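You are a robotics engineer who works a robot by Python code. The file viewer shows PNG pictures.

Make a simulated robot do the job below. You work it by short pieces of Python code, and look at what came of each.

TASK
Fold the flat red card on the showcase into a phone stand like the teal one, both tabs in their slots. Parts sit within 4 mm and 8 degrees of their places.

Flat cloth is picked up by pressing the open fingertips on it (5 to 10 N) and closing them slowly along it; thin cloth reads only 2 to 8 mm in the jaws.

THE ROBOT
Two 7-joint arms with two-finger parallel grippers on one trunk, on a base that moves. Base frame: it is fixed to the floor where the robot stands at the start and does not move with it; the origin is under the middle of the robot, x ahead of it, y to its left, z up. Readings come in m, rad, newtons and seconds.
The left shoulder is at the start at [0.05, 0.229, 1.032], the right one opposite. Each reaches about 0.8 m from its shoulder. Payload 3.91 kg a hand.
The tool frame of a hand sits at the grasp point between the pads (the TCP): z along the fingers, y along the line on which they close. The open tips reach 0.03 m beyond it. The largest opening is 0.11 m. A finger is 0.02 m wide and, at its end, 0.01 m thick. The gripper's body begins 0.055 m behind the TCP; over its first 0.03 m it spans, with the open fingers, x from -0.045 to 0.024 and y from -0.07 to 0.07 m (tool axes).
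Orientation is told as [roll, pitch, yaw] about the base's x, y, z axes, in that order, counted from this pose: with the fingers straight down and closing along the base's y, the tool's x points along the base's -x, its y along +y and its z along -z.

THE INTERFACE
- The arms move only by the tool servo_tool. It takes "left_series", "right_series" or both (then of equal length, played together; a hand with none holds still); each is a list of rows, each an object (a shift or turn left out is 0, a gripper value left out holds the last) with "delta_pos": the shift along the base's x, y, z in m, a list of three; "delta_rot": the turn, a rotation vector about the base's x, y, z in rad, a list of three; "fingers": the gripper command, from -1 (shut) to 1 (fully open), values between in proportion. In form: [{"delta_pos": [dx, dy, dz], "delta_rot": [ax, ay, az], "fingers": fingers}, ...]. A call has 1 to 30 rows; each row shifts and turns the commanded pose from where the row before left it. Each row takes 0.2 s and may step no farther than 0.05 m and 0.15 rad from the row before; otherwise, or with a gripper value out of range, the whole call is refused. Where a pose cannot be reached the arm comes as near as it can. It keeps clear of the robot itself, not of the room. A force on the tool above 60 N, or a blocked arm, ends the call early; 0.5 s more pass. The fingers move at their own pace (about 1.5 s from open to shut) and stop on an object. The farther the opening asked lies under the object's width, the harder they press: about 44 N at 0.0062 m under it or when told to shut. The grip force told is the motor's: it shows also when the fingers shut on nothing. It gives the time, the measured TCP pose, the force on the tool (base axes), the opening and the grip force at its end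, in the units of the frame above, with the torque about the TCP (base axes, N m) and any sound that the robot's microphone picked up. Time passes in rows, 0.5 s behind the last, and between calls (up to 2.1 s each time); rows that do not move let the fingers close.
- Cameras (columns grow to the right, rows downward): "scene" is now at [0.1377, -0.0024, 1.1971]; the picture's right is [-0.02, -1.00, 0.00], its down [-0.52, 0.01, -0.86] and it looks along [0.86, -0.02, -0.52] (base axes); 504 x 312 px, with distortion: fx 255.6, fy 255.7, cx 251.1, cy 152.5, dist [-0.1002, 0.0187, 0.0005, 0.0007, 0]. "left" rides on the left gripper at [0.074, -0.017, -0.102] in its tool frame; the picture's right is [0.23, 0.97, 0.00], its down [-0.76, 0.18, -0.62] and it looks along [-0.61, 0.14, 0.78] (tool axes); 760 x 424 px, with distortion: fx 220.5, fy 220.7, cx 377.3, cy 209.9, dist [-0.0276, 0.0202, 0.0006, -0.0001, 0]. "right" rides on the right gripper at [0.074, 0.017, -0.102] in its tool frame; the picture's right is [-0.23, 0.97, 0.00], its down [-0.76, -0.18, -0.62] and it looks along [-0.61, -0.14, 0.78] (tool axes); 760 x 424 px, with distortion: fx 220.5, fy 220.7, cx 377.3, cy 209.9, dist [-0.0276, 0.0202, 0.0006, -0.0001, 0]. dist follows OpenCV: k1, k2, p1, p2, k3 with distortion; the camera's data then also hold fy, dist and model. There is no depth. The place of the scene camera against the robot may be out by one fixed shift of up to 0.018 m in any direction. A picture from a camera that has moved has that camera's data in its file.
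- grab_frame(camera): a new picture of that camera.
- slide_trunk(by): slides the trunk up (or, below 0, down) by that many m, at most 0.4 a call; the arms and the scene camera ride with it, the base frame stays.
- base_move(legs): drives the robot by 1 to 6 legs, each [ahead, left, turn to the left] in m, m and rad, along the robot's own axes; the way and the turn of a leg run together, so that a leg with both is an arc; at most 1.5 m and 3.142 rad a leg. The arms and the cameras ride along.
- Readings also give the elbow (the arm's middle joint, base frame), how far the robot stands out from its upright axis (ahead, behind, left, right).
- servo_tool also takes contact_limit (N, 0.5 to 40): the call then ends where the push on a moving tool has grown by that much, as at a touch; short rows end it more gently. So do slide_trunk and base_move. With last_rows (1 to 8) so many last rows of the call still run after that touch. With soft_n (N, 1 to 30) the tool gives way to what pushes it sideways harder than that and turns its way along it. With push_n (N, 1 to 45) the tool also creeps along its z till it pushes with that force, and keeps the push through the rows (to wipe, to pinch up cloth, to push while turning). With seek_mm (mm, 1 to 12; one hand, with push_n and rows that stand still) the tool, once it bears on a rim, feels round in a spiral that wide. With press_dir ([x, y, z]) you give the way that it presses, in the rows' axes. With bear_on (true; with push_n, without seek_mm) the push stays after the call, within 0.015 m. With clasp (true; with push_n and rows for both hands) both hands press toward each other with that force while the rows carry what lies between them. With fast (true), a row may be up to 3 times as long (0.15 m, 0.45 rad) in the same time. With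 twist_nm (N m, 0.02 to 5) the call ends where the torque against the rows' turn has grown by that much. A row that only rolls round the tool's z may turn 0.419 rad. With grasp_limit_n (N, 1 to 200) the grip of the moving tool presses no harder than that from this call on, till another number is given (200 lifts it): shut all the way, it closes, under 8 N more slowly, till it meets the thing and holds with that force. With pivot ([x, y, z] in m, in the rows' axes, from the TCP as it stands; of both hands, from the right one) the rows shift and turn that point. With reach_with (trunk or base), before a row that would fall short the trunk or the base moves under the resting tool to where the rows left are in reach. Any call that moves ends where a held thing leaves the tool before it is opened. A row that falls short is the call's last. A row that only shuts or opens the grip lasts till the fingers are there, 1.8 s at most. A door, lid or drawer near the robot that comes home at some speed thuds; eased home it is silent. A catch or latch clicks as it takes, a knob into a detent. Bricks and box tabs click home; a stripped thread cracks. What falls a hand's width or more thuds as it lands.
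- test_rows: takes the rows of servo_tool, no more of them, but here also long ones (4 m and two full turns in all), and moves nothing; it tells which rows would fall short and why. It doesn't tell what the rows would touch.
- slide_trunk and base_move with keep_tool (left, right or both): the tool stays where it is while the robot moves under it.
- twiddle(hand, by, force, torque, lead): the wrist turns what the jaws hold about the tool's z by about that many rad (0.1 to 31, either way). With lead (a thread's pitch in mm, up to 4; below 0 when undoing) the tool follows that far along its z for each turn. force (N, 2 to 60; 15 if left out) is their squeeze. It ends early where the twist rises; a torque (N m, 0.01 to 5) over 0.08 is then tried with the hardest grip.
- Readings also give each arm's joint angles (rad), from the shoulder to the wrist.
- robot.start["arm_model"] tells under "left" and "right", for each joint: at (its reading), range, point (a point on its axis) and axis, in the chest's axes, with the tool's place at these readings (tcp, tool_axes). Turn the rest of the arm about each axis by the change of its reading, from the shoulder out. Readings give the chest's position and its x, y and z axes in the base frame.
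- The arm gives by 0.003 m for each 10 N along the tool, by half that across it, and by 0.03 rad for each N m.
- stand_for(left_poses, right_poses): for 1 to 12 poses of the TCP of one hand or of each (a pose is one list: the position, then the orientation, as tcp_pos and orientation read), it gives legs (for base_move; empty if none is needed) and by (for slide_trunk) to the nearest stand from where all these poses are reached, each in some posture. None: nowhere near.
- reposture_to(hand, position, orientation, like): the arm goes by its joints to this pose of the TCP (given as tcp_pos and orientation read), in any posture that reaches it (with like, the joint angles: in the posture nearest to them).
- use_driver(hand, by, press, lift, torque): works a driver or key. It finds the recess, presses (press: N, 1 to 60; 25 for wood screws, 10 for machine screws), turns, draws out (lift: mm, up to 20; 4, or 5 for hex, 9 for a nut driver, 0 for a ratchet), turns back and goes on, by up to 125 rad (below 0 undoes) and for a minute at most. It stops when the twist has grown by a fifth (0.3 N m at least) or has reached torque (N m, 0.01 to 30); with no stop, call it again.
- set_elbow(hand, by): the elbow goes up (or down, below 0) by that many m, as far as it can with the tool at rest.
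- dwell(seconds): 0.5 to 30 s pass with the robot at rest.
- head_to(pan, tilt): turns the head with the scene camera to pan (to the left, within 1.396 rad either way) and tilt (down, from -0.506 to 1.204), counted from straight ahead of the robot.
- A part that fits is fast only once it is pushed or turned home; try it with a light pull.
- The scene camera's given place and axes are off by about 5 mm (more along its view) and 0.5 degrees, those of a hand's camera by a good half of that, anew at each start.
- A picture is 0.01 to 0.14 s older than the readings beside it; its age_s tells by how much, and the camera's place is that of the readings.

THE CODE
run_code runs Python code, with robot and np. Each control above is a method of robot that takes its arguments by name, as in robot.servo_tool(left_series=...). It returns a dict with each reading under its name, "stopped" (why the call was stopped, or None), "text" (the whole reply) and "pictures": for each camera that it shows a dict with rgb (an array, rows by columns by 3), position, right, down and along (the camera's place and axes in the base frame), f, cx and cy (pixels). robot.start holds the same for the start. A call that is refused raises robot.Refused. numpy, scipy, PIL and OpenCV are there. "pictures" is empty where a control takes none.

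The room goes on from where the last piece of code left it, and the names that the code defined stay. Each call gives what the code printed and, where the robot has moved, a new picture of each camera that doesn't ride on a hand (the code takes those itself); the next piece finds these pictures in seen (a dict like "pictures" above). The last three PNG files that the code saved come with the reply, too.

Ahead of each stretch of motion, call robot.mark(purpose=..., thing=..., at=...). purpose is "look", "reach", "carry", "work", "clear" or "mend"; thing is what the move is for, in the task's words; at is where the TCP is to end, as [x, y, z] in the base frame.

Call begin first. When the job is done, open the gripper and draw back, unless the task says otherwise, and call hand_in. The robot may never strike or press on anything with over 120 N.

Request:
begin()

```text
The code runs in /workdir/runs/start0.
time: 0.0
left_tcp_pos: [0.385, 0.1598, 1.2028]
left_orientation: [0.001, 0.0, 0.0]
left_ft_force: [0.2, 0.3, -0.3]
left_torque: [-0.02, 0.02, 0.03]
left_finger_gap: 0.1099
left_finger_force: 0.1
left_joint angles: [2.501, 0.529, -1.74, 1.375, -0.813, 2.011, -2.189]
left_elbow: [0.2205, 0.3694, 1.2524]
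right_tcp_pos: [0.4003, -0.1174, 1.2553]
right_orientation: [0.0, 0.001, -0.002]
right_ft_force: [0.0, 0.8, -0.5]
right_torque: [0.03, 0.04, 0.0]
right_finger_gap: 0.1102
right_finger_force: 0.1
right_joint angles: [2.683, 0.232, -2.087, 1.016, -0.569, 2.011, -2.419]
right_elbow: [0.1944, -0.284, 1.3033]
trunk travel left (down, up): [-0.252, 0.251]
robot x, y, heading: [-0.0007, -0.0025, -0.002]
stands out: [0.448, 0.295, 0.436, 0.358]
chest position: [0.0008, 0.0001, 1.0318]
chest axes: [[1.0, 0.0, 0.0], [0.0, 1.0, 0.0], [0.0, 0.0, 1.0]]
head pan, tilt: [-0.023, 0.543]
at 0 s; pictures: scene
```

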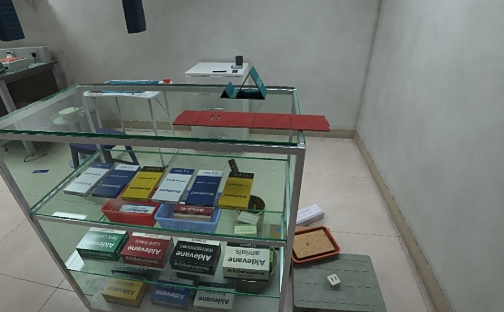

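```python
from PIL import Image
import cv2, os
print(robot.start.keys())
print(robot.start['text'])
print(robot.start['arm_model'])
def save(p,name,crop=None,s=1):
    im=Image.fromarray(p['rgb'] if isinstance(p,dict) else p)
    if crop: im=im.crop(crop)
    if s!=1: im=im.resize((int(im.width*s),int(im.height*s)),Image.BICUBIC)
    im.save(name)
sc=robot.grab_frame(camera='scene')
print(sc.keys())
p=sc['pictures']['scene']; print({k:v for k,v in p.items() if k!='rgb'})
save(p,'a.png',(150,40,350,160),6)
L=robot.grab_frame(camera='left')['pictures']['left']
R=robot.grab_frame(camera='right')['pictures']['right']
save(L,'l.png',s=2);save(R,'r.png',s=2)
print({k:v for k,v in L.items() if k!='rgb'})
```

```text
dict_keys(['stopped', 'text', 'time', 'left_tcp_pos', 'left_orientation', 'left_ft_force', 'left_torque', 'left_finger_gap', 'left_finger_force', 'left_joint angles', 'left_elbow', 'right_tcp_pos', 'right_orientation', 'right_ft_force', 'right_torque', 'right_finger_gap', 'right_finger_force', 'right_joint angles', 'right_elbow', 'trunk travel left (down, up)', 'robot x, y, heading', 'stands out', 'chest position', 'chest axes', 'head pan, tilt', 'pictures', 'arm_model'])
time: 0.0
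left_tcp_pos: [0.385, 0.1598, 1.2028]
left_orientation: [0.001, 0.0, 0.0]
left_ft_force: [0.2, 0.3, -0.3]
left_torque: [-0.02, 0.02, 0.03]
left_finger_gap: 0.1099
left_finger_force: 0.1
left_joint angles: [2.501, 0.529, -1.74, 1.375, -0.813, 2.011, -2.189]
left_elbow: [0.2205, 0.3694, 1.2524]
right_tcp_pos: [0.4003, -0.1174, 1.2553]
right_orientation: [0.0, 0.001, -0.002]
right_ft_force: [0.0, 0.8, -0.5]
right_torque: [0.03, 0.04, 0.0]
right_finger_gap: 0.1102
right_finger_force: 0.1
right_joint angles: [2.683, 0.232, -2.087, 1.016, -0.569, 2.011, -2.419]
right_elbow: [0.1944, -0.284, 1.3033]
trunk travel left (down, up): [-0.252, 0.251]
robot x, y, heading: [-0.0007, -0.0025, -0.002]
stands out: [0.448, 0.295, 0.436, 0.358]
chest position: [0.0008, 0.0001, 1.0318]
chest axes: [[1.0, 0.0, 0.0], [0.0, 1.0, 0.0], [0.0, 0.0, 1.0]]
head pan, tilt: [-0.023, 0.543]
{'left': {'at': [2.50106, 0.52831, -1.74079, 1.37567, -0.81385, 2.00992, -2.18847], 'range': [[-1.15192, 2.96706], [-0.40143, 2.56563], [-2.56563, 2.56563], [0.03491, 2.51327], [-2.86234, 2.86234], [-2.00713, 2.00713], [-3.00197, 3.00197]], 'point': [[0.05, 0.1646, 0.0], [0.05, 0.229, 0.0], [0.098, 0.2759, 0.0644], [0.2187, 0.3682, 0.2206], [0.2774, 0.3106, 0.2739], [0.3844, 0.1602, 0.3608], [0.3845, 0.1602, 0.3058]], 'axis': [[0.0, -1.0, 0.0], [-0.8018, 0.0, 0.5976], [-0.5161, -0.504, -0.6925], [0.7393, 0.1462, -0.6574], [-0.5244, 0.7373, -0.4258], [0.8148, 0.5798, 0.0005], [-0.0008, 0.0003, 1.0]], 'slides': [False, False, False, False, False, False, False], 'tcp': [0.3846, 0.1602, 0.1708], 'tool_axes': [[-1.0, -0.0007, -0.0008], [-0.0007, 1.0, -0.0003], [0.0008, -0.0003, -1.0]]}, 'right': {'at': [2.68257, 0.23283, -2.08811, 1.01613, -0.56915, 2.00992, -2.41885], 'range': [[-1.15192, 2.96706], [-0.40143, 2.56563],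 [-2.56563, 2.56563], [0.03491, 2.51327], [-2.86234, 2.86234], [-2.00713, 2.00713], [-3.00197, 3.00197]], 'point': [[0.05, -0.1646, 0.0], [0.05, -0.229, 0.0], [0.0901, -0.2505, 0.0811], [0.1943, -0.2836, 0.2696], [0.2612, -0.2391, 0.3258], [0.3999, -0.1173, 0.4127], [0.3999, -0.1172, 0.3577]], 'axis': [[0.0, -1.0, 0.0], [0.8965, 0.0, -0.4431], [0.4311, -0.2308, 0.8723], [-0.7286, 0.4811, 0.4874], [0.6795, 0.5973, 0.426], [-0.6602, 0.7511, -0.0001], [0.0008, 0.0006, -1.0]], 'slides': [False, False, False, False, False, False, False], 'tcp': [0.4, -0.1172, 0.2227], 'tool_axes': [[-1.0, 0.0016, -0.0008], [0.0016, 1.0, 0.0006], [0.0008, 0.0006, -1.0]]}}
dict_keys(['stopped', 'text', 'taken', 'pictures'])
{'position': array([ 0.1377, -0.0024,  1.1971]), 'right': array([-0.0225, -0.9997,  0.    ]), 'down': array([-0.5162,  0.0116, -0.8564]), 'along': array([ 0.8562, -0.0193, -0.5163]), 'f': 255.6, 'cx': 251.1, 'cy': 152.5, 'fy': 255.7, 'dist': array([-0.1002,  0.0187,  0.0005,  0.0007,  0.    ]), 'model': 'radial', 'age_s': 0.023}
{'position': array([0.3101, 0.1434, 1.3037]), 'right': array([-0.2285,  0.9736, -0.0012]), 'down': array([0.7607, 0.1793, 0.6239]), 'along': array([ 0.6075,  0.1416, -0.7815]), 'f': 220.5, 'cx': 377.3, 'cy': 209.9, 'fy': 220.7, 'dist': array([-0.0276,  0.0202,  0.0006, -0.0001,  0.    ]), 'model': 'radial', 'age_s': 0.055}
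at 0 s; pictures: a.png, l.png, r.png
```

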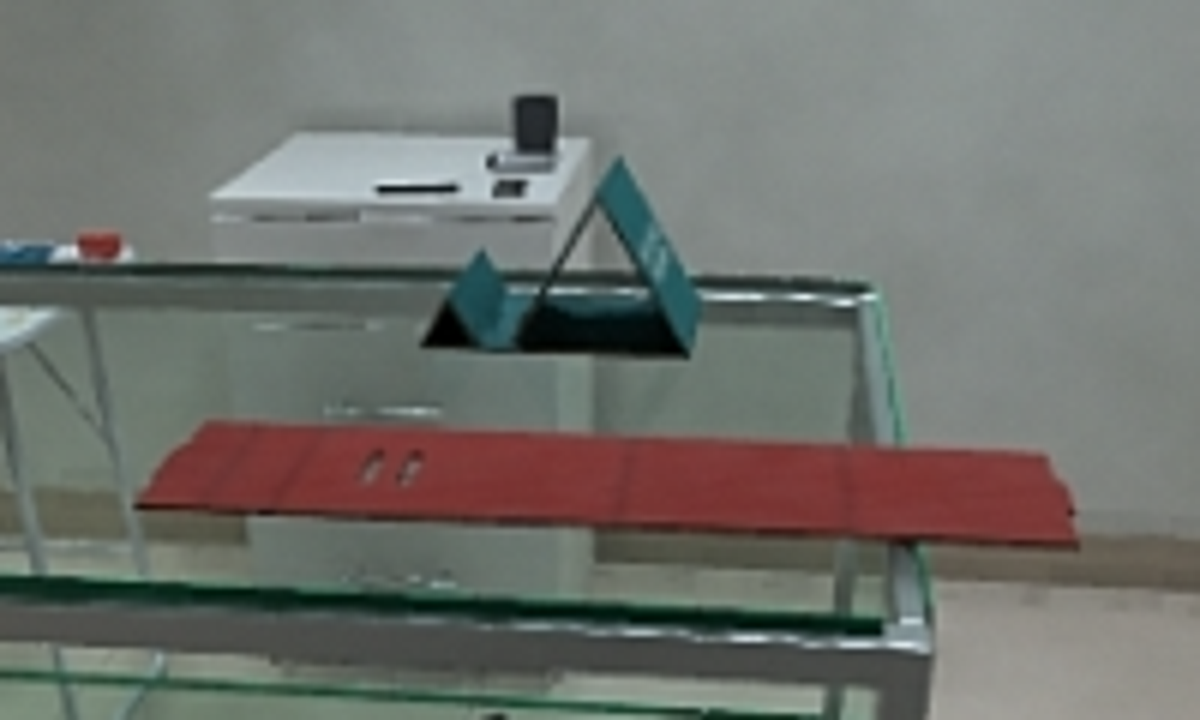

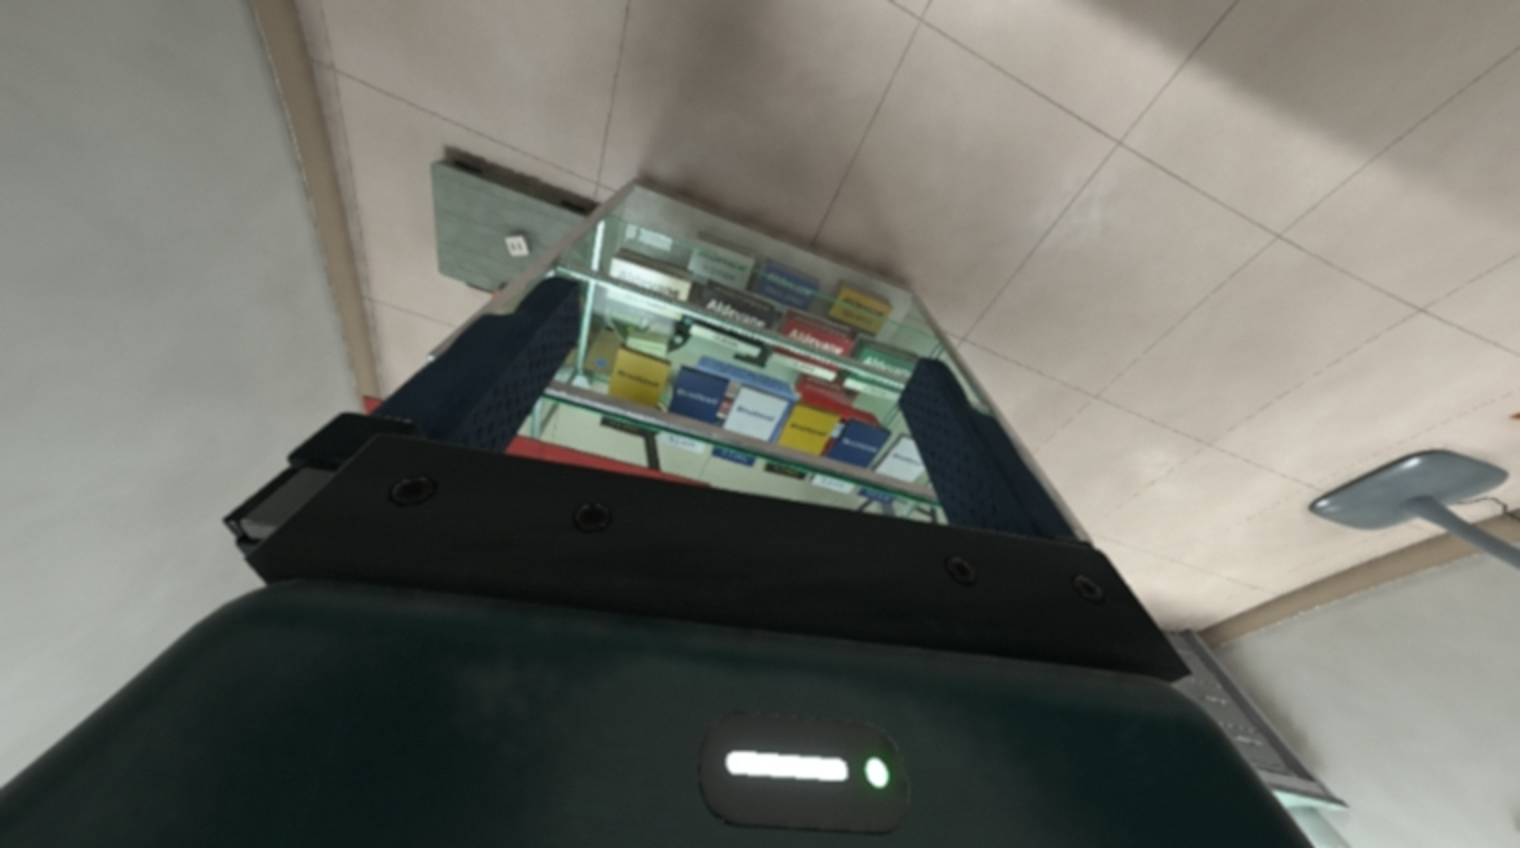

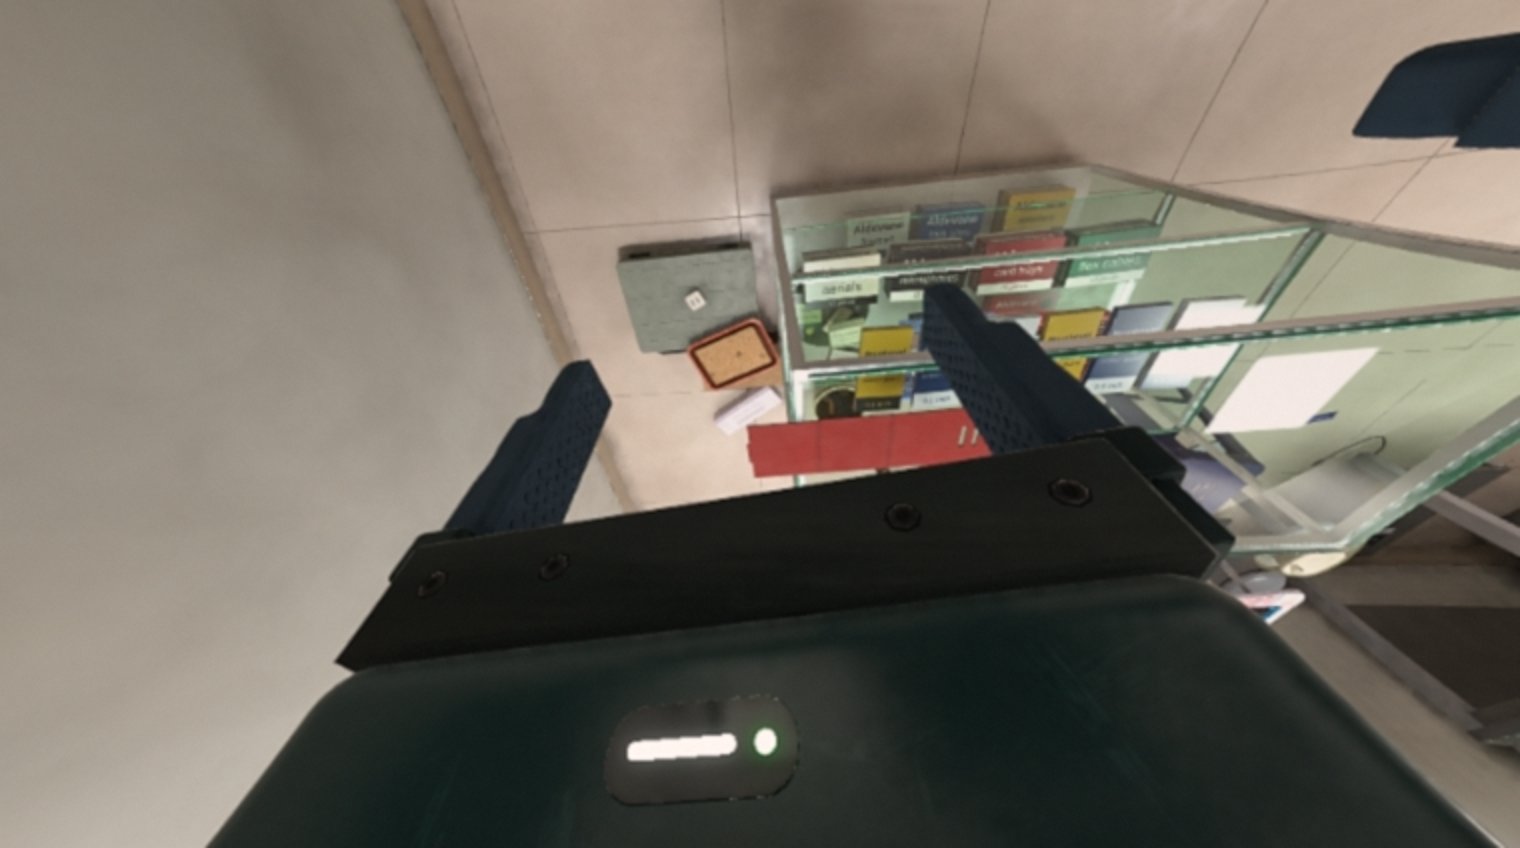

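```python
def grab(cam,n=1):
    ps=[robot.grab_frame(camera=cam)['pictures'][cam] for _ in range(n)]
    p=dict(ps[-1]); p['flt']=np.mean([q['rgb'].astype(float) for q in ps],0); p['rgb']=np.clip(p['flt']+.5,0,255).astype(np.uint8)
    return p
def Kof(p): return np.array([[p['f'],0,p['cx']],[0,p['fy'],p['cy']],[0,0,1.]])
def Rof(p):
    M=np.array([p['right'],p['down'],p['along']]).T
    u,s,vt=np.linalg.svd(M); return u@vt
def ray(p,uv):
    x=cv2.undistortPointsIter(np.array([[uv]],float),Kof(p),np.array(p['dist'],float),None,None,(3,100,1e-10))[0,0]
    d=Rof(p)@np.array([x[0],x[1],1.]); return d/np.linalg.norm(d)
def onz(p,uv,z):
    d=ray(p,uv); o=np.array(p['position']); return o+d*(z-o[2])/d[2]
def proj(p,P):
    P=np.atleast_2d(np.array(P,float)); c=(P-p['position'])@Rof(p)
    return cv2.projectPoints(c,np.zeros(3),np.zeros(3),Kof(p),np.array(p['dist'],float))[0][:,0]
def tri(obs):
    A=np.zeros((3,3));b=np.zeros(3)
    for p,uv in obs:
        d=ray(p,uv);M=np.eye(3)-np.outer(d,d);A+=M;b+=M@p['position']
    X=np.linalg.solve(A,b)
    return X,[np.round(proj(p,X)[0]-uv,1) for p,uv in obs]
from PIL import ImageDraw
def zoom(p,name,box,s,pts=None,gam=1.0,grid=10,lines=None):
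    a=p['rgb'] if isinstance(p,dict) else p
    if gam!=1: a=(255*(a/255.)**gam).astype(np.uint8)
    im=Image.fromarray(a).crop(box); im=im.resize((im.width*s,im.height*s),Image.BICUBIC)
    d=ImageDraw.Draw(im)
    f=lambda u,v:((u-box[0]+.5)*s,(v-box[1]+.5)*s)
    if grid:
        for u in range((box[0]//grid+1)*grid,box[2],grid):
            x=f(u,0)[0]; d.line([(x,0),(x,8)],fill='yellow'); d.text((x+2,8),str(u),fill='yellow')
        for v in range((box[1]//grid+1)*grid,box[3],grid):
            y=f(0,v)[1]; d.line([(0,y),(8,y)],fill='yellow'); d.text((10,y-5),str(v),fill='yellow')
    if pts is not None:
        for u,v in pts:
            x,y=f(u,v); d.ellipse([x-2,y-2,x+2,y+2],outline='cyan')
    if lines is not None:
        for ln in lines:
            d.line([f(u,v) for u,v in ln],fill='cyan',width=1)
    im.save(name)
np.set_printoptions(precision=4,suppress=True,linewidth=150)
S0=grab('scene',8);R0=grab('right',8);L0=grab('left',4)
zoom(S0,'a.png',(165,100,340,150),8)
zoom(S0,'b.png',(210,55,280,110),16,gam=.7)
zoom(R0,'c.png',(360,175,510,250),9)
```

```text
at 0 s; pictures: a.png, b.png, c.png
```

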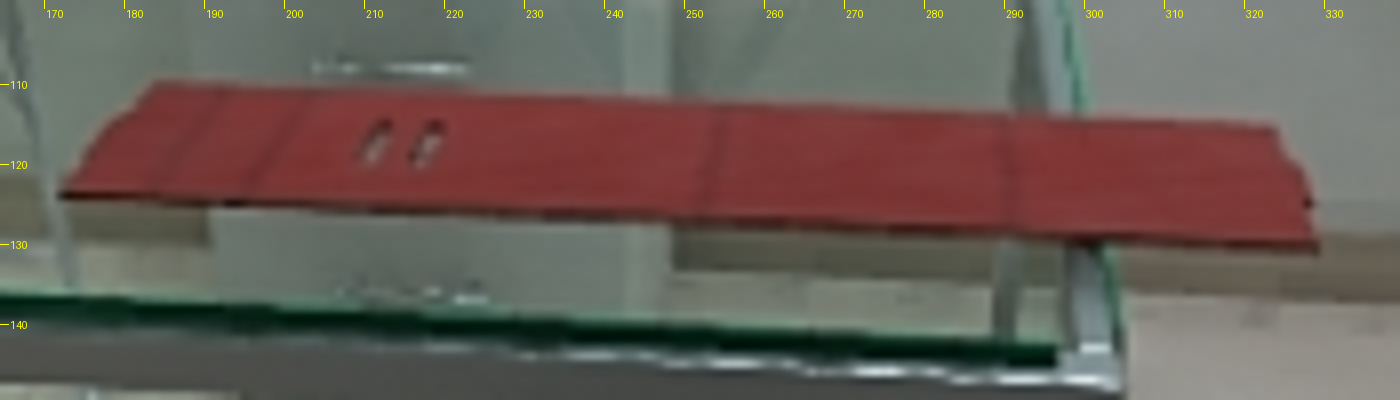

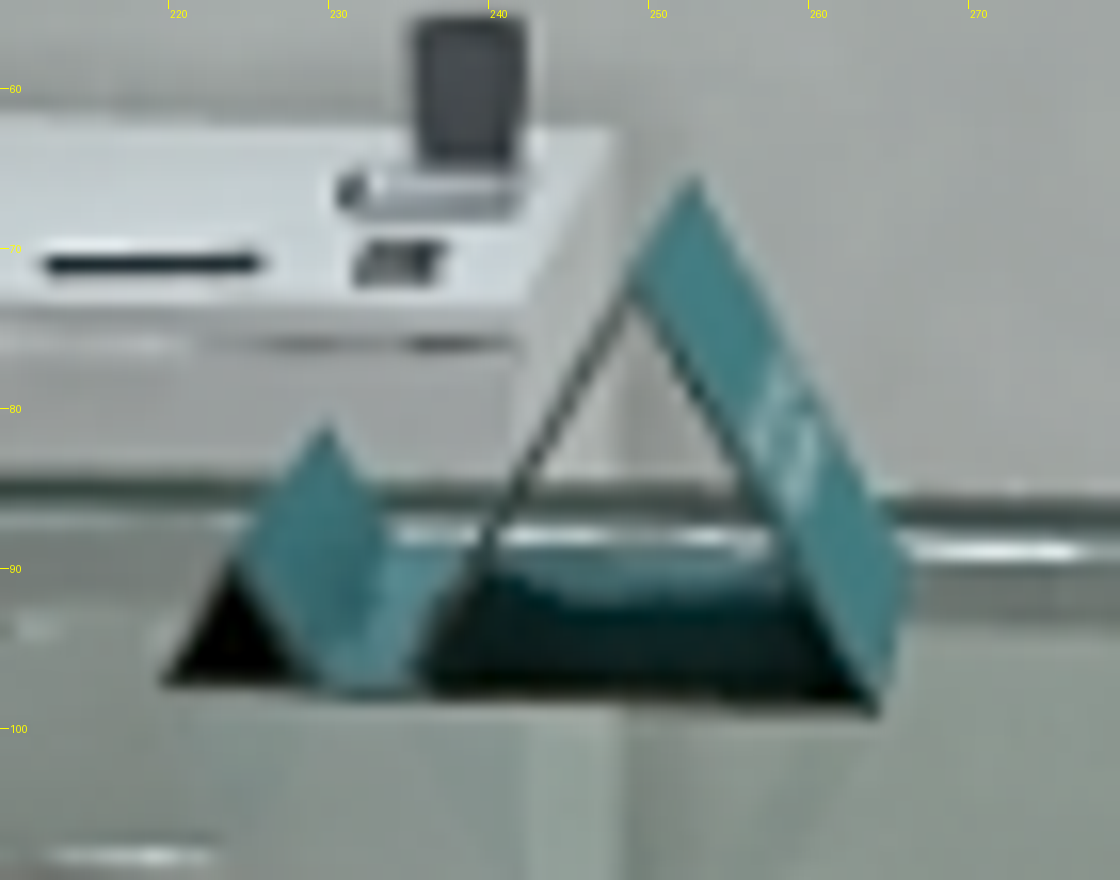

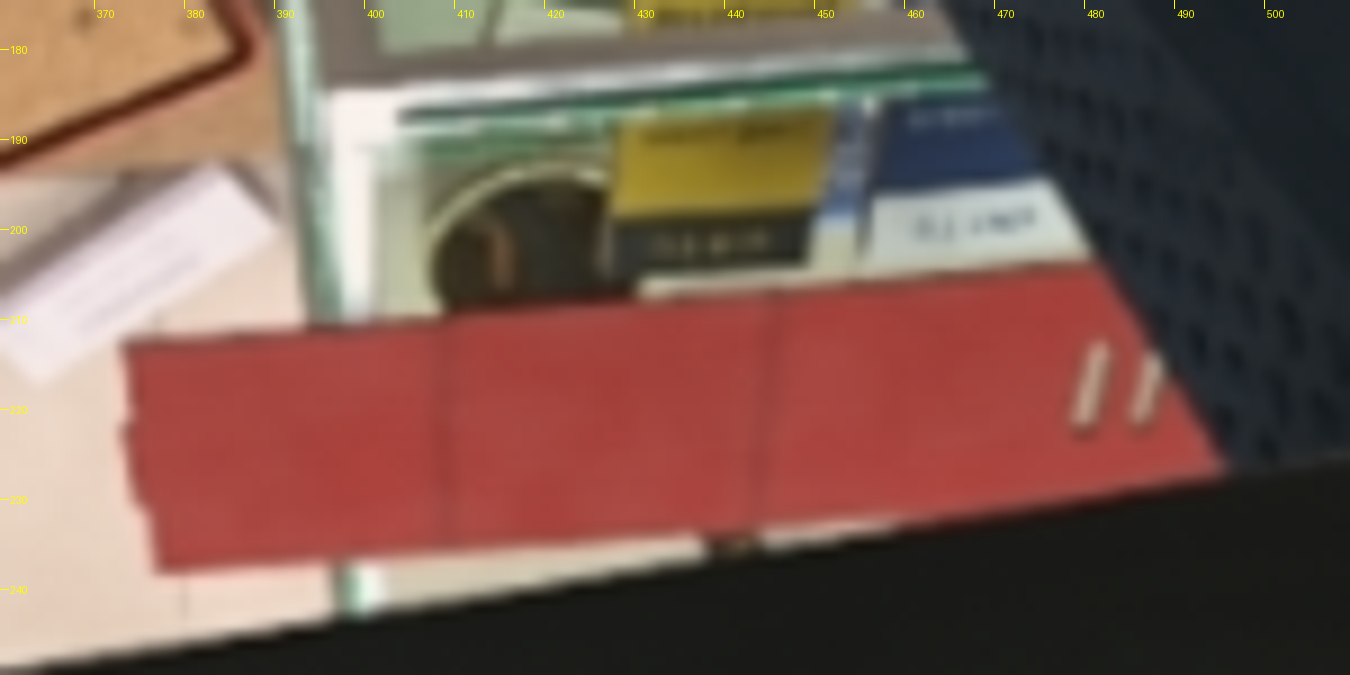

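```python
pairs={'nearR':((329.2,129.5),(373,212.8)),'farR':((323.7,115.1),(376.8,238.3)),
'c4n':((291.3,128.2),(408.9,209.9)),'c4f':((289.6,113.9),(409.3,235.8)),
'c3n':((252.2,126.2),(445.9,207.2)),'c3f':((254.4,112.2),(443.2,233.5)),
'slotB':((217.9,117.8),(481,217.6)),'corner':((304.8,146),(393,186))}
for k,(a,b) in pairs.items(): print(k,tri([(S0,a),(R0,b)]))
zoom(L0,'c.png',(170,180,370,260),7)
```

```text
nearR (array([ 0.6504, -0.1894,  0.9465]), [array([-0.4, -0.1]), array([-0.4, -0.1])])
farR (array([ 0.7407, -0.2016,  0.9436]), [array([-0.4, -0.1]), array([-0.4, -0.1])])
c4n (array([ 0.6624, -0.1044,  0.9448]), [array([-0.7, -0.2]), array([-0.7, -0.1])])
c4f (array([ 0.753 , -0.1153,  0.9421]), [array([-0.3, -0.1]), array([-0.3, -0.1])])
c3n (array([ 0.6754, -0.0165,  0.9442]), [array([-0.3, -0.1]), array([-0.3, -0.1])])
c3f (array([ 0.7664, -0.0255,  0.9415]), [array([0.1, 0. ]), array([0.1, 0. ])])
slotB (array([0.7301, 0.068 , 0.9427]), [array([-0.2, -0.1]), array([-0.3, -0.1])])
corner (array([ 0.5954, -0.1264,  0.9347]), [array([0.9, 0.3]), array([0.8, 0.2])])
at 0 s; pictures: c.png
```

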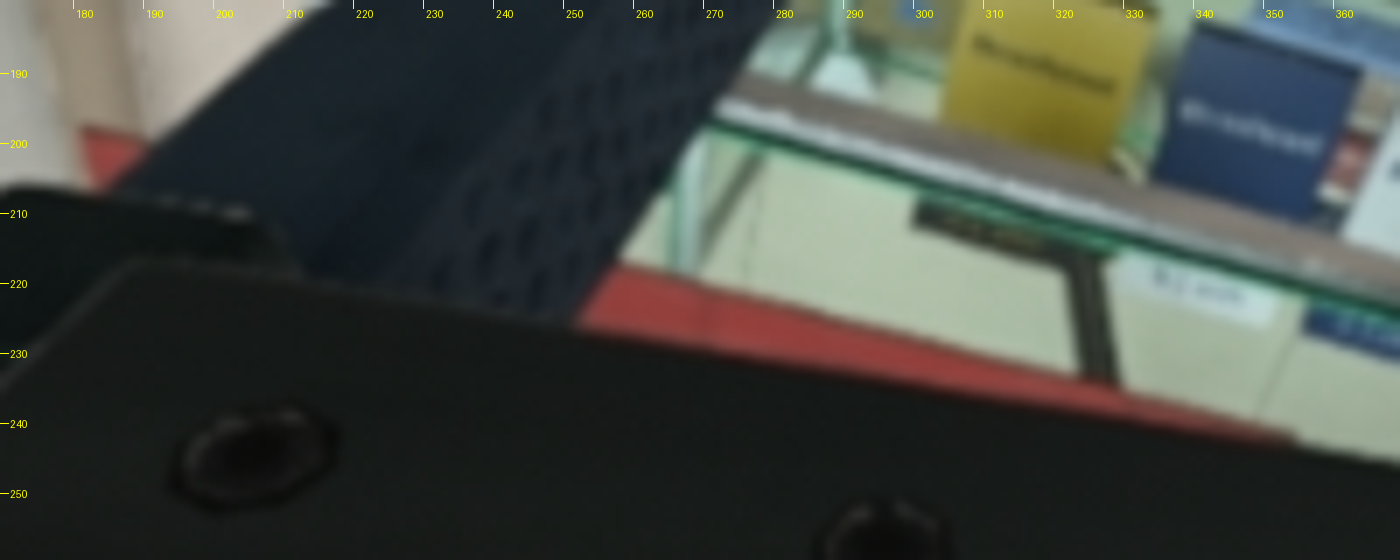

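```python
print(tri([(R0,(373,212.8)),(L0,(181,198))]), tri([(R0,(445.9,207.2)),(L0,(270.3,220.7))]))
z=0.944
for k,uv in {'nearR':(329.2,129.5),'farR':(323.7,115.1),'c4n':(291.3,128.2),'c4f':(289.6,113.9),'c3n':(252.2,126.2),'c3f':(254.4,112.2),'slotB':(217.9,117.8),'slotA':(211.2,117.4),'c2n':(195,124),'c2f':(204,110.7),'c1n':(183,123.5),'c1f':(193.5,110.2),'nearL':(171.6,123.2),'farL':(183.5,109.7),
 'tealNL':(219.3,97),'tealNR':(264.5,99),'tealFR':(266.5,89),'scNR':(305,143),'scFR':(297,87),'scNL':(0,129),'scFL':(78,84)}.items(): print(k,onz(S0,uv,z))
save(S0,'a.png',s=3)
```

```text
(array([ 0.6573, -0.1905,  0.9377]), [array([-0.1, -0.2]), array([0. , 0.3])]) (array([ 0.6799, -0.0148,  0.938 ]), [array([-0.1, -0.3]), array([-0. ,  0.4])])
nearR [ 0.655  -0.1922  0.944 ]
farR [ 0.7391 -0.2023  0.944 ]
c4n [ 0.6629 -0.1061  0.944 ]
c4f [ 0.7475 -0.1152  0.944 ]
c3n [ 0.6752 -0.017   0.944 ]
c3f [ 0.7605 -0.025   0.944 ]
slotB [0.7264 0.067  0.944 ]
slotA [0.7294 0.084  0.944 ]
c2n [0.6913 0.1183 0.944 ]
c2f [0.7751 0.1084 0.944 ]
c1n [0.6952 0.1478 0.944 ]
c1f [0.7799 0.1372 0.944 ]
nearL [0.698  0.1761 0.944 ]
farL [0.7848 0.1652 0.944 ]
tealNL [0.885  0.0771 0.944 ]
tealNR [ 0.863  -0.0584  0.944 ]
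tealFR [ 0.9618 -0.0717  0.944 ]
scNR [ 0.5927 -0.1233  0.944 ]
scFR [ 0.9842 -0.1772  0.944 ]
scNL [0.6885 0.6261 0.944 ]
scFL [1.0804 0.6396 0.944 ]
at 0 s; pictures: a.png
```

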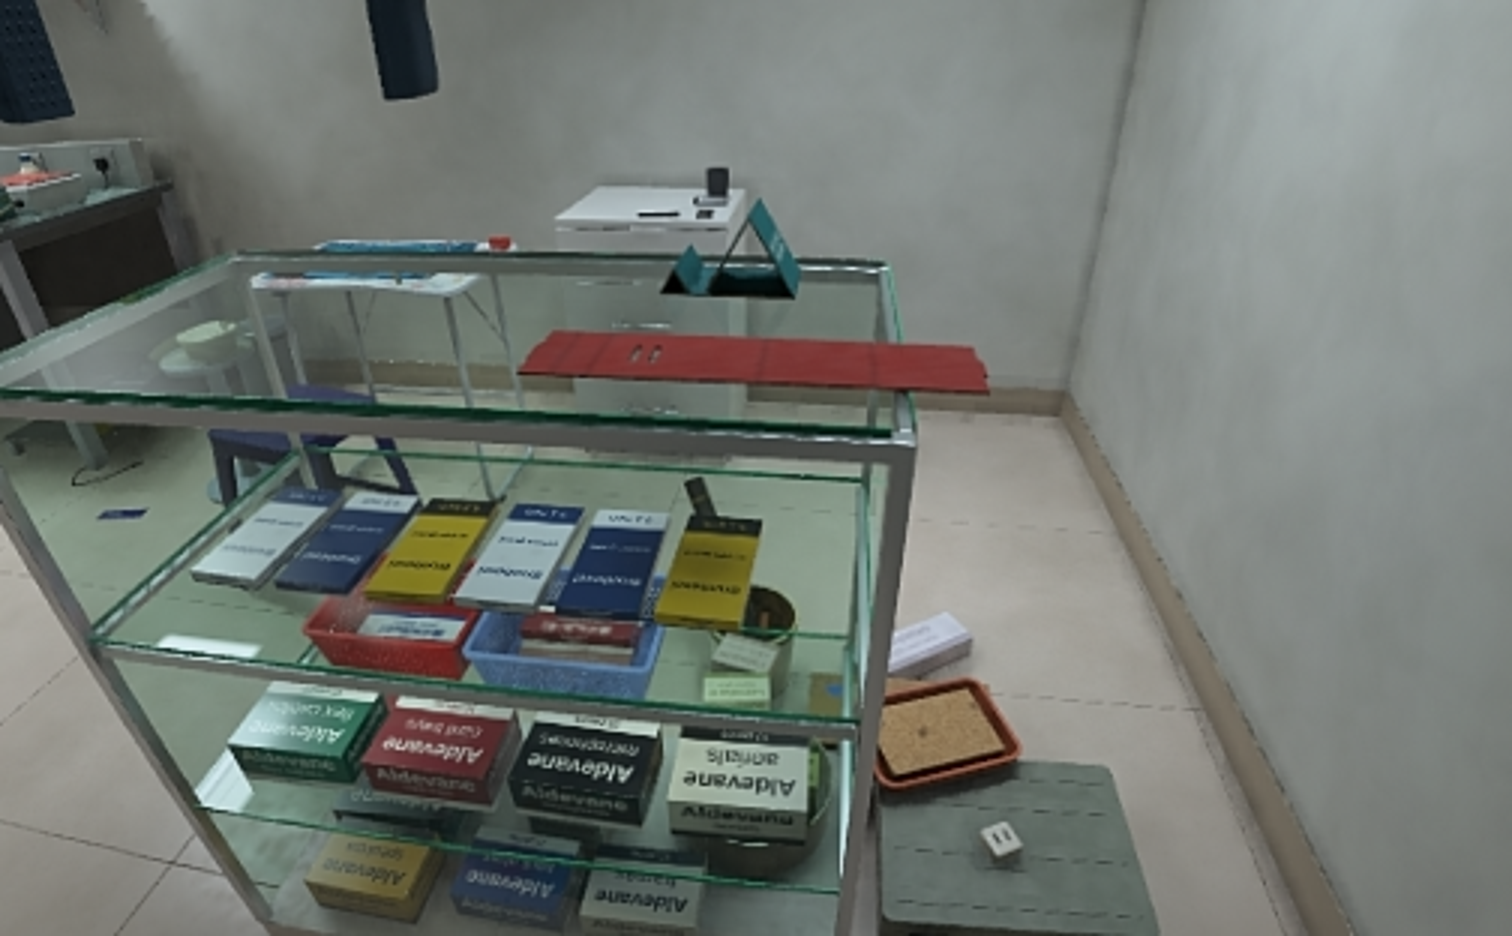

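```python
from scipy.spatial.transform import Rotation as Rot
from scipy.optimize import least_squares
zoom(R0,'a.png',(190,130,640,340),3,gam=.5,grid=20)
zoom(R0,'b.png',(660,0,760,90),10,gam=.5)
zoom(S0,'c.png',(0,0,170,60),8,gam=.5)
AM=robot.start['arm_model']
def fk(h,q,chest=np.array([0.0008,0.0001,1.0318])):
    m=AM[h];R=np.eye(3);t=np.zeros(3);pts=[]
    for i in range(7):
        a=np.array(m['axis'][i]);a/=np.linalg.norm(a);p=np.array(m['point'][i])
        pts.append(R@p+t+chest)
        Ri=Rot.from_rotvec(a*(q[i]-m['at'][i])).as_matrix()
        t=t+R@(p-Ri@p);R=R@Ri
    return R@np.array(m['tcp'])+t+chest,R@np.array(m['tool_axes']).T,pts
for h in AM:
    p,R,pts=fk(h,np.zeros(7));print(h,p,'\n',R,'\n',np.array(pts))
    p,R,pts=fk(h,[0,0,0,1.57,0,0,0]);print(h,p,'\n',R)
```

```text
left [0.0509 0.2291 0.2318] 
 [[-1.      0.0001  0.0001]
 [ 0.0001  1.     -0.    ]
 [-0.0001 -0.     -1.    ]] 
 [[0.0508 0.1647 1.0318]
 [0.0508 0.2291 1.0318]
 [0.0508 0.2291 0.9388]
 [0.0709 0.2291 0.7218]
 [0.0509 0.2291 0.6259]
 [0.0509 0.2291 0.4218]
 [0.0509 0.229  0.3668]]
left [0.5608 0.2291 0.7014] 
 [[-0.0007  0.      1.    ]
 [-0.0001  1.     -0.    ]
 [-1.     -0.0001 -0.0007]]
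right [ 0.0508 -0.2291  0.2318] 
 [[-1.      0.     -0.0001]
 [ 0.      1.      0.    ]
 [ 0.0001  0.     -1.    ]] 
 [[ 0.0508 -0.1645  1.0318]
 [ 0.0508 -0.2289  1.0318]
 [ 0.0508 -0.2289  0.9388]
 [ 0.0709 -0.229   0.7218]
 [ 0.0508 -0.229   0.6258]
 [ 0.0508 -0.2289  0.4218]
 [ 0.0508 -0.229   0.3668]]
right [ 0.5608 -0.2291  0.7014] 
 [[-0.0008  0.      1.    ]
 [-0.0001  1.     -0.    ]
 [-1.     -0.0001 -0.0008]]
at 0 s; pictures: a.png, b.png, c.png
```

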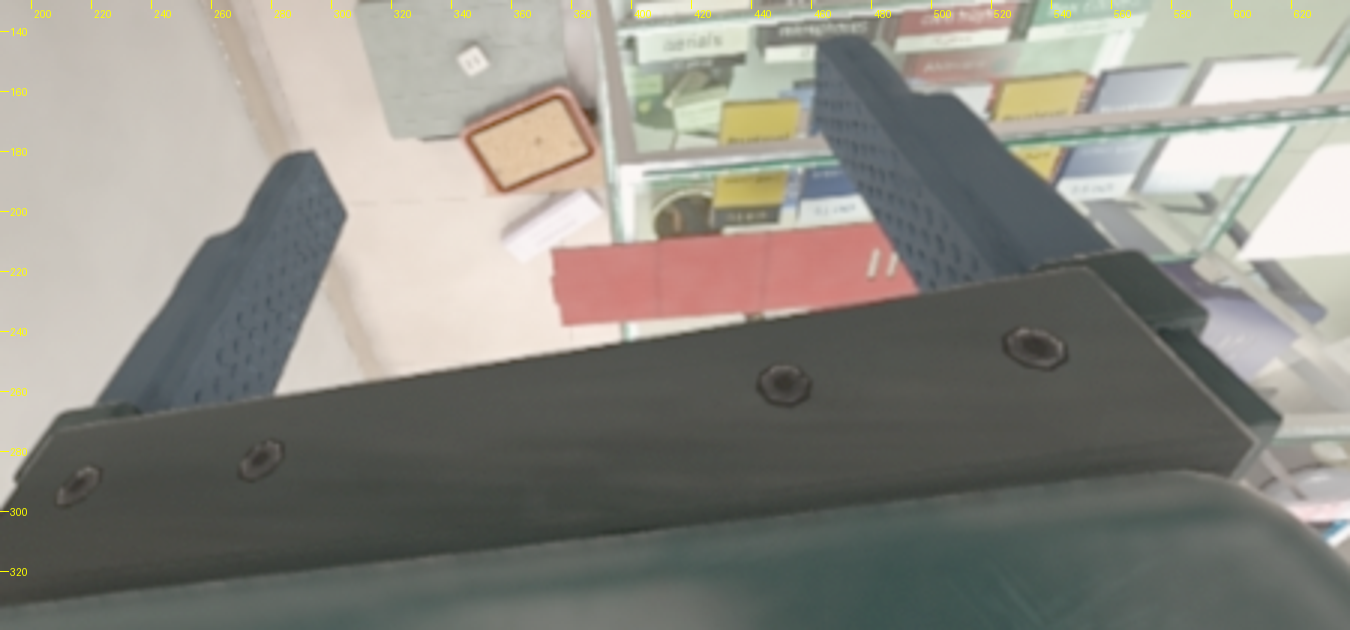

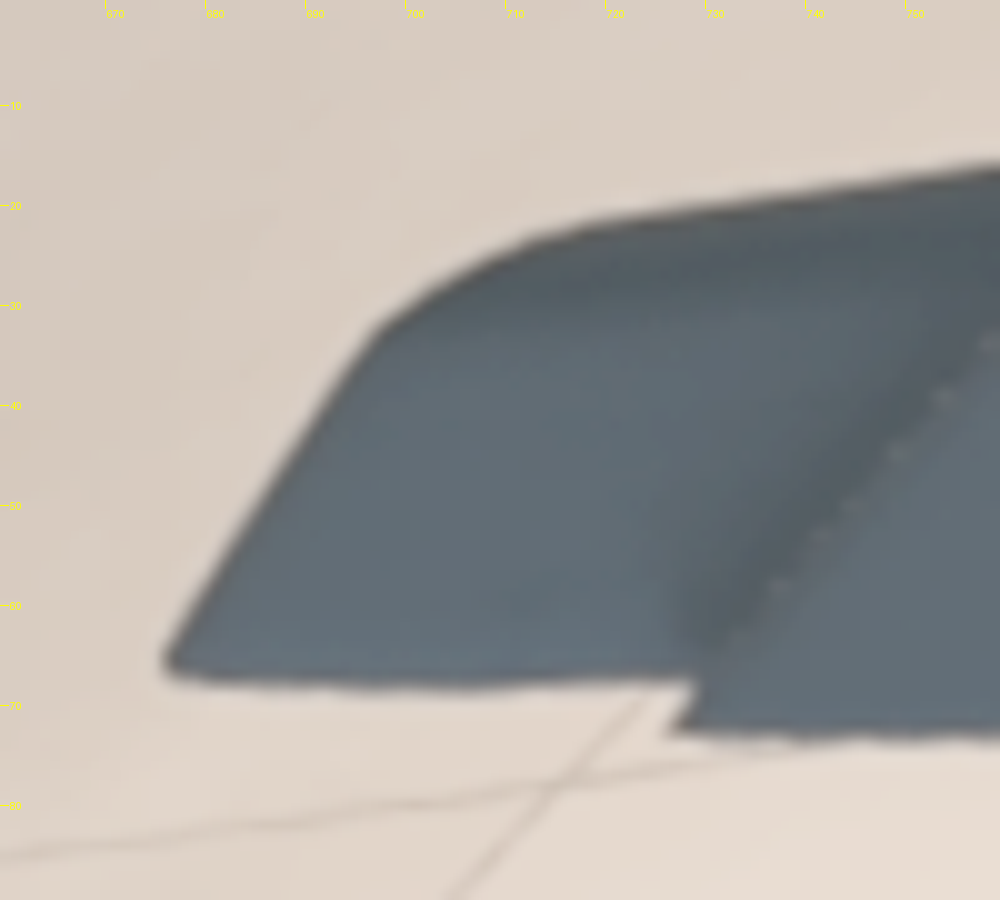

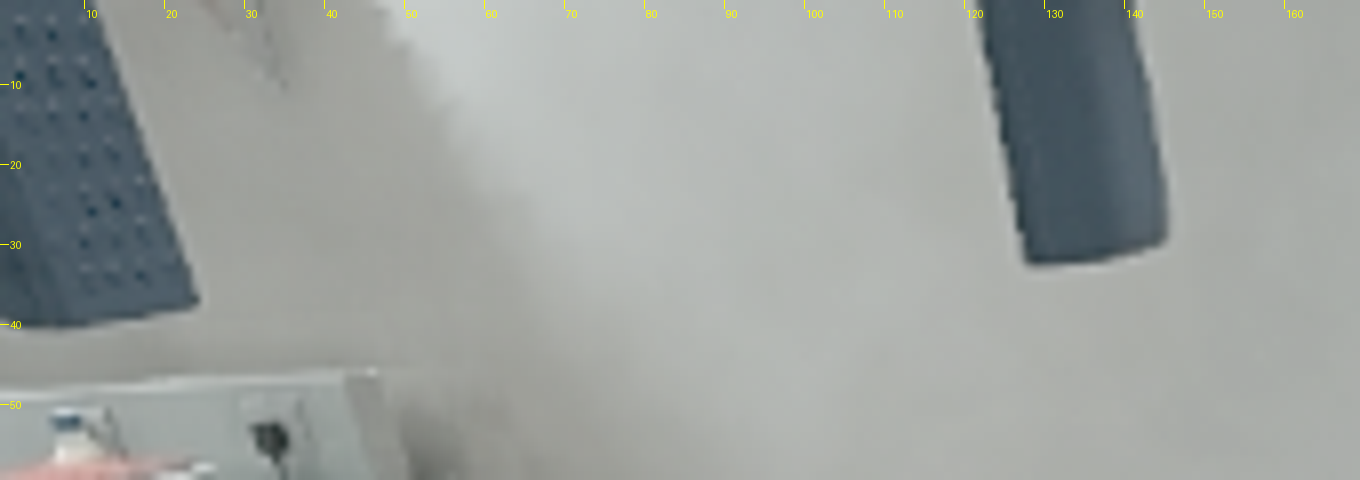

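```python
RD=np.diag([-1.,1,-1])
def Rtool(o): return Rot.from_euler('xyz',o).as_matrix()@RD
def ori(R): return Rot.from_matrix(R@RD).as_euler('xyz')
st=robot.start
def pose(h,r=None):
    r=r or st
    return np.array(r[h+'_tcp_pos']),Rtool(r[h+'_orientation'])
def onplane(p,uv,P0,n):
    d=ray(p,uv);o=np.array(p['position']);return o+d*((P0-o)@n)/(d@n)
P,R=pose('right')
for uv,x in [((294,180),.01),((305,201),-.01),((461,142),.01),((461,171),-.01),((283,182),.007),((477,142),.007),((270,204),.007),((258,209),.008),((494,160),.007),((506,161),.008),((222,265),.009),((560,213),.009)]:
    print(uv,(onplane(R0,uv,P+R[:,0]*x,R[:,0])-P)@R)
def ik(h,P,R,q0,chest,w=1e-2):
    lo,hi=np.array(AM[h]['range']).T
    def f(q):
        p,r,_=fk(h,q,chest);return np.r_[p-P,0.3*Rot.from_matrix(r@R.T).as_rotvec(),w*(q-q0)*0.1]
    s=least_squares(f,np.clip(q0,lo+1e-3,hi-1e-3),bounds=(lo,hi));return s.x,np.linalg.norm(s.fun[:6])
yaw=-0.12
ex=np.array([np.cos(yaw),np.sin(yaw),0]);ey=np.array([-np.sin(yaw),np.cos(yaw),0]);ez=np.array([0,0,1.])
def Rside(a):
    # fingers along ex; tool x (camera side) at angle a from +ey toward +ez
    x=np.cos(a)*ey+np.sin(a)*ez;return np.array([x,np.cross(ex,x),ex]).T
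for dz in [0,0.1,0.2]:
  for dx in [0,0.05]:
    ch=np.array([dx,0,1.032+dz])
    for h,P in [('left',[0.585,0.175,0.94]),('left',[0.58,0.11,0.955]),('right',[0.545,-0.14,0.94]),('right',[0.56,-0.02,1.04]),('right',[0.57,0.06,0.98])]:
        q,e=ik(h,np.array(P),Rside(-np.pi/2),np.array([0,0.3,0,1.57,0,0,0]),ch);print(dz,dx,h,P,q.round(2),round(e,4),fk(h,q,ch)[2][3])
```

```text
(294, 180) [ 0.01   -0.0599  0.0337]
(305, 201) [-0.01   -0.061   0.0351]
(461, 142) [0.01   0.0573 0.037 ]
(461, 171) [-0.01    0.0565  0.0341]
(283, 182) [ 0.007  -0.0728  0.0405]
(477, 142) [0.007  0.068  0.0384]
(270, 204) [ 0.007  -0.0719  0.0128]
(258, 209) [ 0.008  -0.0779  0.008 ]
(494, 160) [0.007  0.0682 0.0119]
(506, 161) [0.008  0.0724 0.0068]
(222, 265) [ 0.009  -0.0753 -0.037 ]
(560, 213) [ 0.009   0.072  -0.0385]
0 0 left [0.585, 0.175, 0.94] [ 0.34  0.05 -0.14  2.01  0.01 -0.77  0.08] 0.0 [0.1708 0.241  0.7461]
0 0 left [0.58, 0.11, 0.955] [ 0.35 -0.18 -0.2   2.   -0.19 -0.81  0.03] 0.0 [0.1722 0.1699 0.7526]
0 0 right [0.545, -0.14, 0.94] [ 0.18 -0.39 -0.17  2.1  -0.53 -0.72  0.05] 0.0 [ 0.1197 -0.1075  0.7548]
0 0 right [0.56, -0.02, 1.04] [ 0.57 -0.4  -0.5   1.86 -0.85 -1.12  0.41] 0.0 [ 0.2159 -0.0992  0.8037]
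0 0 right [0.57, 0.06, 0.98] [ 0.57 -0.4  -0.67  1.58 -1.04 -1.11  0.78] 0.0 [ 0.2153 -0.0964  0.8048]
0 0.05 left [0.585, 0.175, 0.94] [ 0.21  0.05 -0.14  2.2  -0.01 -0.83  0.09] 0.0 [0.183  0.2419 0.7329]
0 0.05 left [0.58, 0.11, 0.955] [ 0.22 -0.19 -0.25  2.19 -0.22 -0.86  0.02] 0.0 [0.1841 0.1655 0.7398]
0 0.05 right [0.545, -0.14, 0.94] [ 0.02 -0.4  -0.25  2.27 -0.56 -0.75  0.02] 0.0 [ 0.1246 -0.1034  0.749 ]
0 0.05 right [0.56, -0.02, 1.04] [ 0.47 -0.4  -0.6   2.03 -0.91 -1.21  0.37] 0.0 [ 0.241  -0.0976  0.7884]
0 0.05 right [0.57, 0.06, 0.98] [ 0.45 -0.4  -0.76  1.74 -1.09 -1.18  0.72] 0.0 [ 0.2355 -0.0952  0.7866]
0.1 0 left [0.585, 0.175, 0.94] [ 0.16  0.04 -0.13  1.86 -0.   -0.44  0.06] 0.0 [0.1197 0.2375 0.8294]
0.1 0 left [0.58, 0.11, 0.955] [ 0.16 -0.18 -0.17  1.86 -0.17 -0.48  0.01] 0.0 [0.1184 0.1701 0.8348]
0.1 0 right [0.545, -0.14, 0.94] [ 0.   -0.4  -0.09  1.94 -0.57 -0.38  0.13] 0.0 [ 0.0705 -0.1063  0.8474]
0.1 0 right [0.56, -0.02, 1.04] [ 0.29 -0.4  -0.47  1.82 -1.01 -0.83  0.56] 0.0 [ 0.1478 -0.0997  0.8671]
0.1 0 right [0.57, 0.06, 0.98] [ 0.36 -0.4  -0.63  1.47 -1.29 -0.89  1.01] 0.0 [ 0.1652 -0.0979  0.875 ]
0.1 0.05 left [0.585, 0.175, 0.94] [ 0.01  0.04 -0.13  2.04 -0.02 -0.47  0.06] 0.0 [0.1227 0.238  0.8223]
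0.1 0.05 left [0.58, 0.11, 0.955] [ 0.01 -0.18 -0.21  2.04 -0.2  -0.5  -0.  ] 0.0 [0.1213 0.1688 0.828 ]
0.1 0.05 right [0.545, -0.14, 0.94] [-0.17 -0.4  -0.16  2.1  -0.58 -0.37  0.12] 0.0 [ 0.0701 -0.105   0.8488]
0.1 0.05 right [0.56, -0.02, 1.04] [ 0.14 -0.4  -0.57  1.98 -1.07 -0.87  0.52] 0.0 [ 0.1561 -0.098   0.856 ]
0.1 0.05 right [0.57, 0.06, 0.98] [ 0.2  -0.4  -0.7   1.63 -1.34 -0.91  0.96] 0.0 [ 0.1718 -0.0965  0.8604]
0.2 0 left [0.585, 0.175, 0.94] [ 0.09  0.02 -0.12  1.6   0.01 -0.12  0.02] 0.0 [0.0983 0.2338 0.9252]
0.2 0 left [0.58, 0.11, 0.955] [ 0.08 -0.18 -0.12  1.62 -0.12 -0.15 -0.05] 0.0 [0.094  0.1696 0.9303]
0.2 0 right [0.545, -0.14, 0.94] [-0.05 -0.4   0.02  1.68 -1.38 -0.08  0.98] 0.0002 [ 0.0559 -0.1082  0.9459]
0.2 0 right [0.56, -0.02, 1.04] [ 0.12 -0.4  -0.4   1.66 -1.3  -0.58  0.88] 0.0 [ 0.1029 -0.1014  0.9538]
0.2 0 right [0.57, 0.06, 0.98] [ 0.36 -0.29 -0.73  1.24 -1.44 -0.9   1.41] 0.0 [ 0.1671 -0.1274  0.9628]
0.2 0.05 left [0.585, 0.175, 0.94] [-0.07  0.02 -0.12  1.77 -0.   -0.13  0.02] 0.0 [0.0985 0.2341 0.9214]
0.2 0.05 left [0.58, 0.11, 0.955] [-0.08 -0.18 -0.15  1.79 -0.13 -0.16 -0.06] 0.0 [0.0943 0.1695 0.9272]
0.2 0.05 right [0.545, -0.14, 0.94] [-0.19 -0.15 -0.24  1.83 -1.44 -0.33  1.24] 0.0001 [ 0.062  -0.1772  0.9281]
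0.2 0.05 right [0.56, -0.02, 1.04] [-0.05 -0.39 -0.48  1.82 -1.34 -0.59  0.86] 0.0 [ 0.1049 -0.1021  0.9485]
0.2 0.05 right [0.57, 0.06, 0.98] [ 0.21 -0.27 -0.77  1.41 -1.48 -0.93  1.35] 0.0 [ 0.1744 -0.1326  0.9462]
at 0 s; pictures: none, as the robot has not moved
```

```python
# planning in card-aligned chest frame: D = distance chest->showcase front edge, s0 = chest's s
def Rs(a):
    x=np.array([0,np.cos(a),np.sin(a)]);z=np.array([1.,0,0]);return np.array([x,np.cross(z,x),z]).T
print('now D',np.array([0.5954,-0.1264,0])@ex,'s0',-np.array([0.6754,-0.0165,0])@ey)
for D,s0,dz in [(0.54,0.03,0.15),(0.54,0.03,0.08),(0.54,-0.03,0.15)]:
    ch=np.array([-D,s0,1.032+dz-0.94]);print(D,s0,dz)
    q=np.array([0.2,0.3,-0.5,1.7,-0.5,-0.6,1.8])
    for P,a in [((0.06,-.155,0),0),((-.035,-.155,0),0),((-.035,-.06,.06),-120),((-.035,0.03,.07),-200),((-.035,.077,.022),-240)]:
        q,e=ik('right',np.array(P),Rs(np.radians(a)),q,ch);print('R',q.round(2),round(e,4),fk('right',q,ch)[2][3]-ch)
    q=np.array([0.2,0.3,-0.5,1.7,-0.5,-0.6,1.8])
    for P,R in [((-.04,.185,0),Rs(-np.pi)),((-.04,.15,.03),Rs(-np.pi/3)),((-.04,.115,.015),Rs(np.pi/3)),((.04,.12,.045),RD),((.04,.12,.045),RD@np.diag([-1,-1,1]))]:
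        q2,e=ik('left',np.array(P),R,q,ch);print('L',q2.round(2),round(e,4),fk('left',q2,ch)[2][3]-ch)
        if P[0]<0:q=q2
```

```text
now D 0.6062498847887114 s0 -0.06447228231134734
0.54 0.03 0.15
R [ 0.16  0.01 -0.14  1.69 -0.48 -0.31  2.07] 0.0 [ 0.1188 -0.2284 -0.3029]
R [-0.14  0.02 -0.16  2.01 -0.51 -0.33  2.05] 0.0 [ 0.0258 -0.2314 -0.3097]
R [ 0.21  0.26 -0.72  2.05 -0.85 -0.94  0.49] 0.0 [ 0.1271 -0.2967 -0.2932]
R [ 0.53  0.18 -1.1   1.89 -0.86 -1.27 -0.72] 0.0 [ 0.2131 -0.2684 -0.2614]
R [ 0.62  0.1  -1.3   1.66 -0.9  -1.34 -1.2 ] 0.0 [ 0.2356 -0.2416 -0.2488]
L [-0.16 -0.08 -0.19  2.   -0.59 -0.32  2.03] 0.0 [ 0.0202  0.2002 -0.3079]
L [ 0.1   0.32 -0.65  2.04 -0.9  -0.82  0.57] 0.0 [ 0.0971  0.3154 -0.2946]
L [ 0.45  0.48 -1.11  1.96 -0.9  -1.17 -1.2 ] 0.0 [ 0.1812  0.3555 -0.2516]
L [ 1.06 -0.4   0.22  0.99 -0.43 -2.01  0.05] 0.0103 [ 0.3099  0.1119 -0.1234]
L [ 1.12  0.03 -0.6   1.05  0.61 -2.01 -2.59] 0.0 [ 0.3369  0.227  -0.119 ]
0.54 0.03 0.08
R [ 0.25  0.12 -0.24  1.84 -0.38 -0.56  2.07] 0.0 [ 0.1457 -0.2603 -0.2939]
R [-0.03  0.14 -0.24  2.18 -0.43 -0.62  2.06] 0.0 [ 0.0598 -0.2669 -0.3082]
R [ 0.48  0.37 -0.85  2.17 -0.64 -1.22  0.46] 0.0 [ 0.1973 -0.3265 -0.2555]
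R [ 0.89  0.25 -1.28  1.99 -0.58 -1.54 -0.68] 0.0 [ 0.2904 -0.2871 -0.1879]
R [ 1.    0.14 -1.52  1.8  -0.56 -1.62 -1.14] 0.0 [ 0.3115 -0.2533 -0.1659]
L [-0.04  0.05 -0.3   2.17 -0.53 -0.63  2.06] 0.0 [ 0.0568  0.2394 -0.3104]
L [ 0.36  0.46 -0.8   2.19 -0.67 -1.12  0.53] 0.0 [ 0.164   0.3546 -0.2602]
L [ 0.82  0.57 -1.35  2.11 -0.63 -1.43 -1.17] 0.0 [ 0.252   0.3789 -0.1823]
L [ 1.35  0.12 -0.85  1.02  0.98 -2.01  0.68] 0.0 [ 0.3551  0.2518 -0.0537]
L [ 1.35  0.12 -0.85  1.02  0.98 -2.01 -2.46] 0.0 [ 0.3551  0.2519 -0.0537]
0.54 -0.03 0.15
R [ 0.16 -0.19 -0.14  1.64 -0.66 -0.28  2.05] 0.0 [ 0.1174 -0.1673 -0.2969]
R [-0.15 -0.18 -0.22  1.96 -0.69 -0.3   2.03] 0.0 [ 0.0241 -0.1694 -0.3038]
R [ 0.17  0.02 -0.73  1.94 -0.99 -0.89  0.41] 0.0 [ 0.1179 -0.2221 -0.303 ]
R [ 0.45 -0.05 -1.03  1.72 -1.01 -1.19 -0.79] 0.0 [ 0.1935 -0.1957 -0.2735]
R [ 0.54 -0.12 -1.2   1.46 -1.05 -1.26 -1.25] 0.0 [ 0.2124 -0.173  -0.2588]
L [-0.16  0.11 -0.12  2.03 -0.43 -0.33  2.06] 0.0 [ 0.0201  0.2596 -0.3077]
L [ 0.09  0.53 -0.59  2.1  -0.81 -0.8   0.69] 0.0 [ 0.0905  0.377  -0.2701]
L [ 0.43  0.67 -1.08  2.03 -0.85 -1.11 -1.1 ] 0.0 [ 0.1651  0.4084 -0.2259]
L [ 1.12  0.19 -0.64  1.13  0.73 -2.01  0.52] 0.0 [ 0.3323  0.2771 -0.1204]
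L [ 1.12  0.19 -0.64  1.13  0.73 -2.01 -2.62] 0.0 [ 0.3323  0.2772 -0.1204]
at 0 s; pictures: none, as the robot has not moved
```

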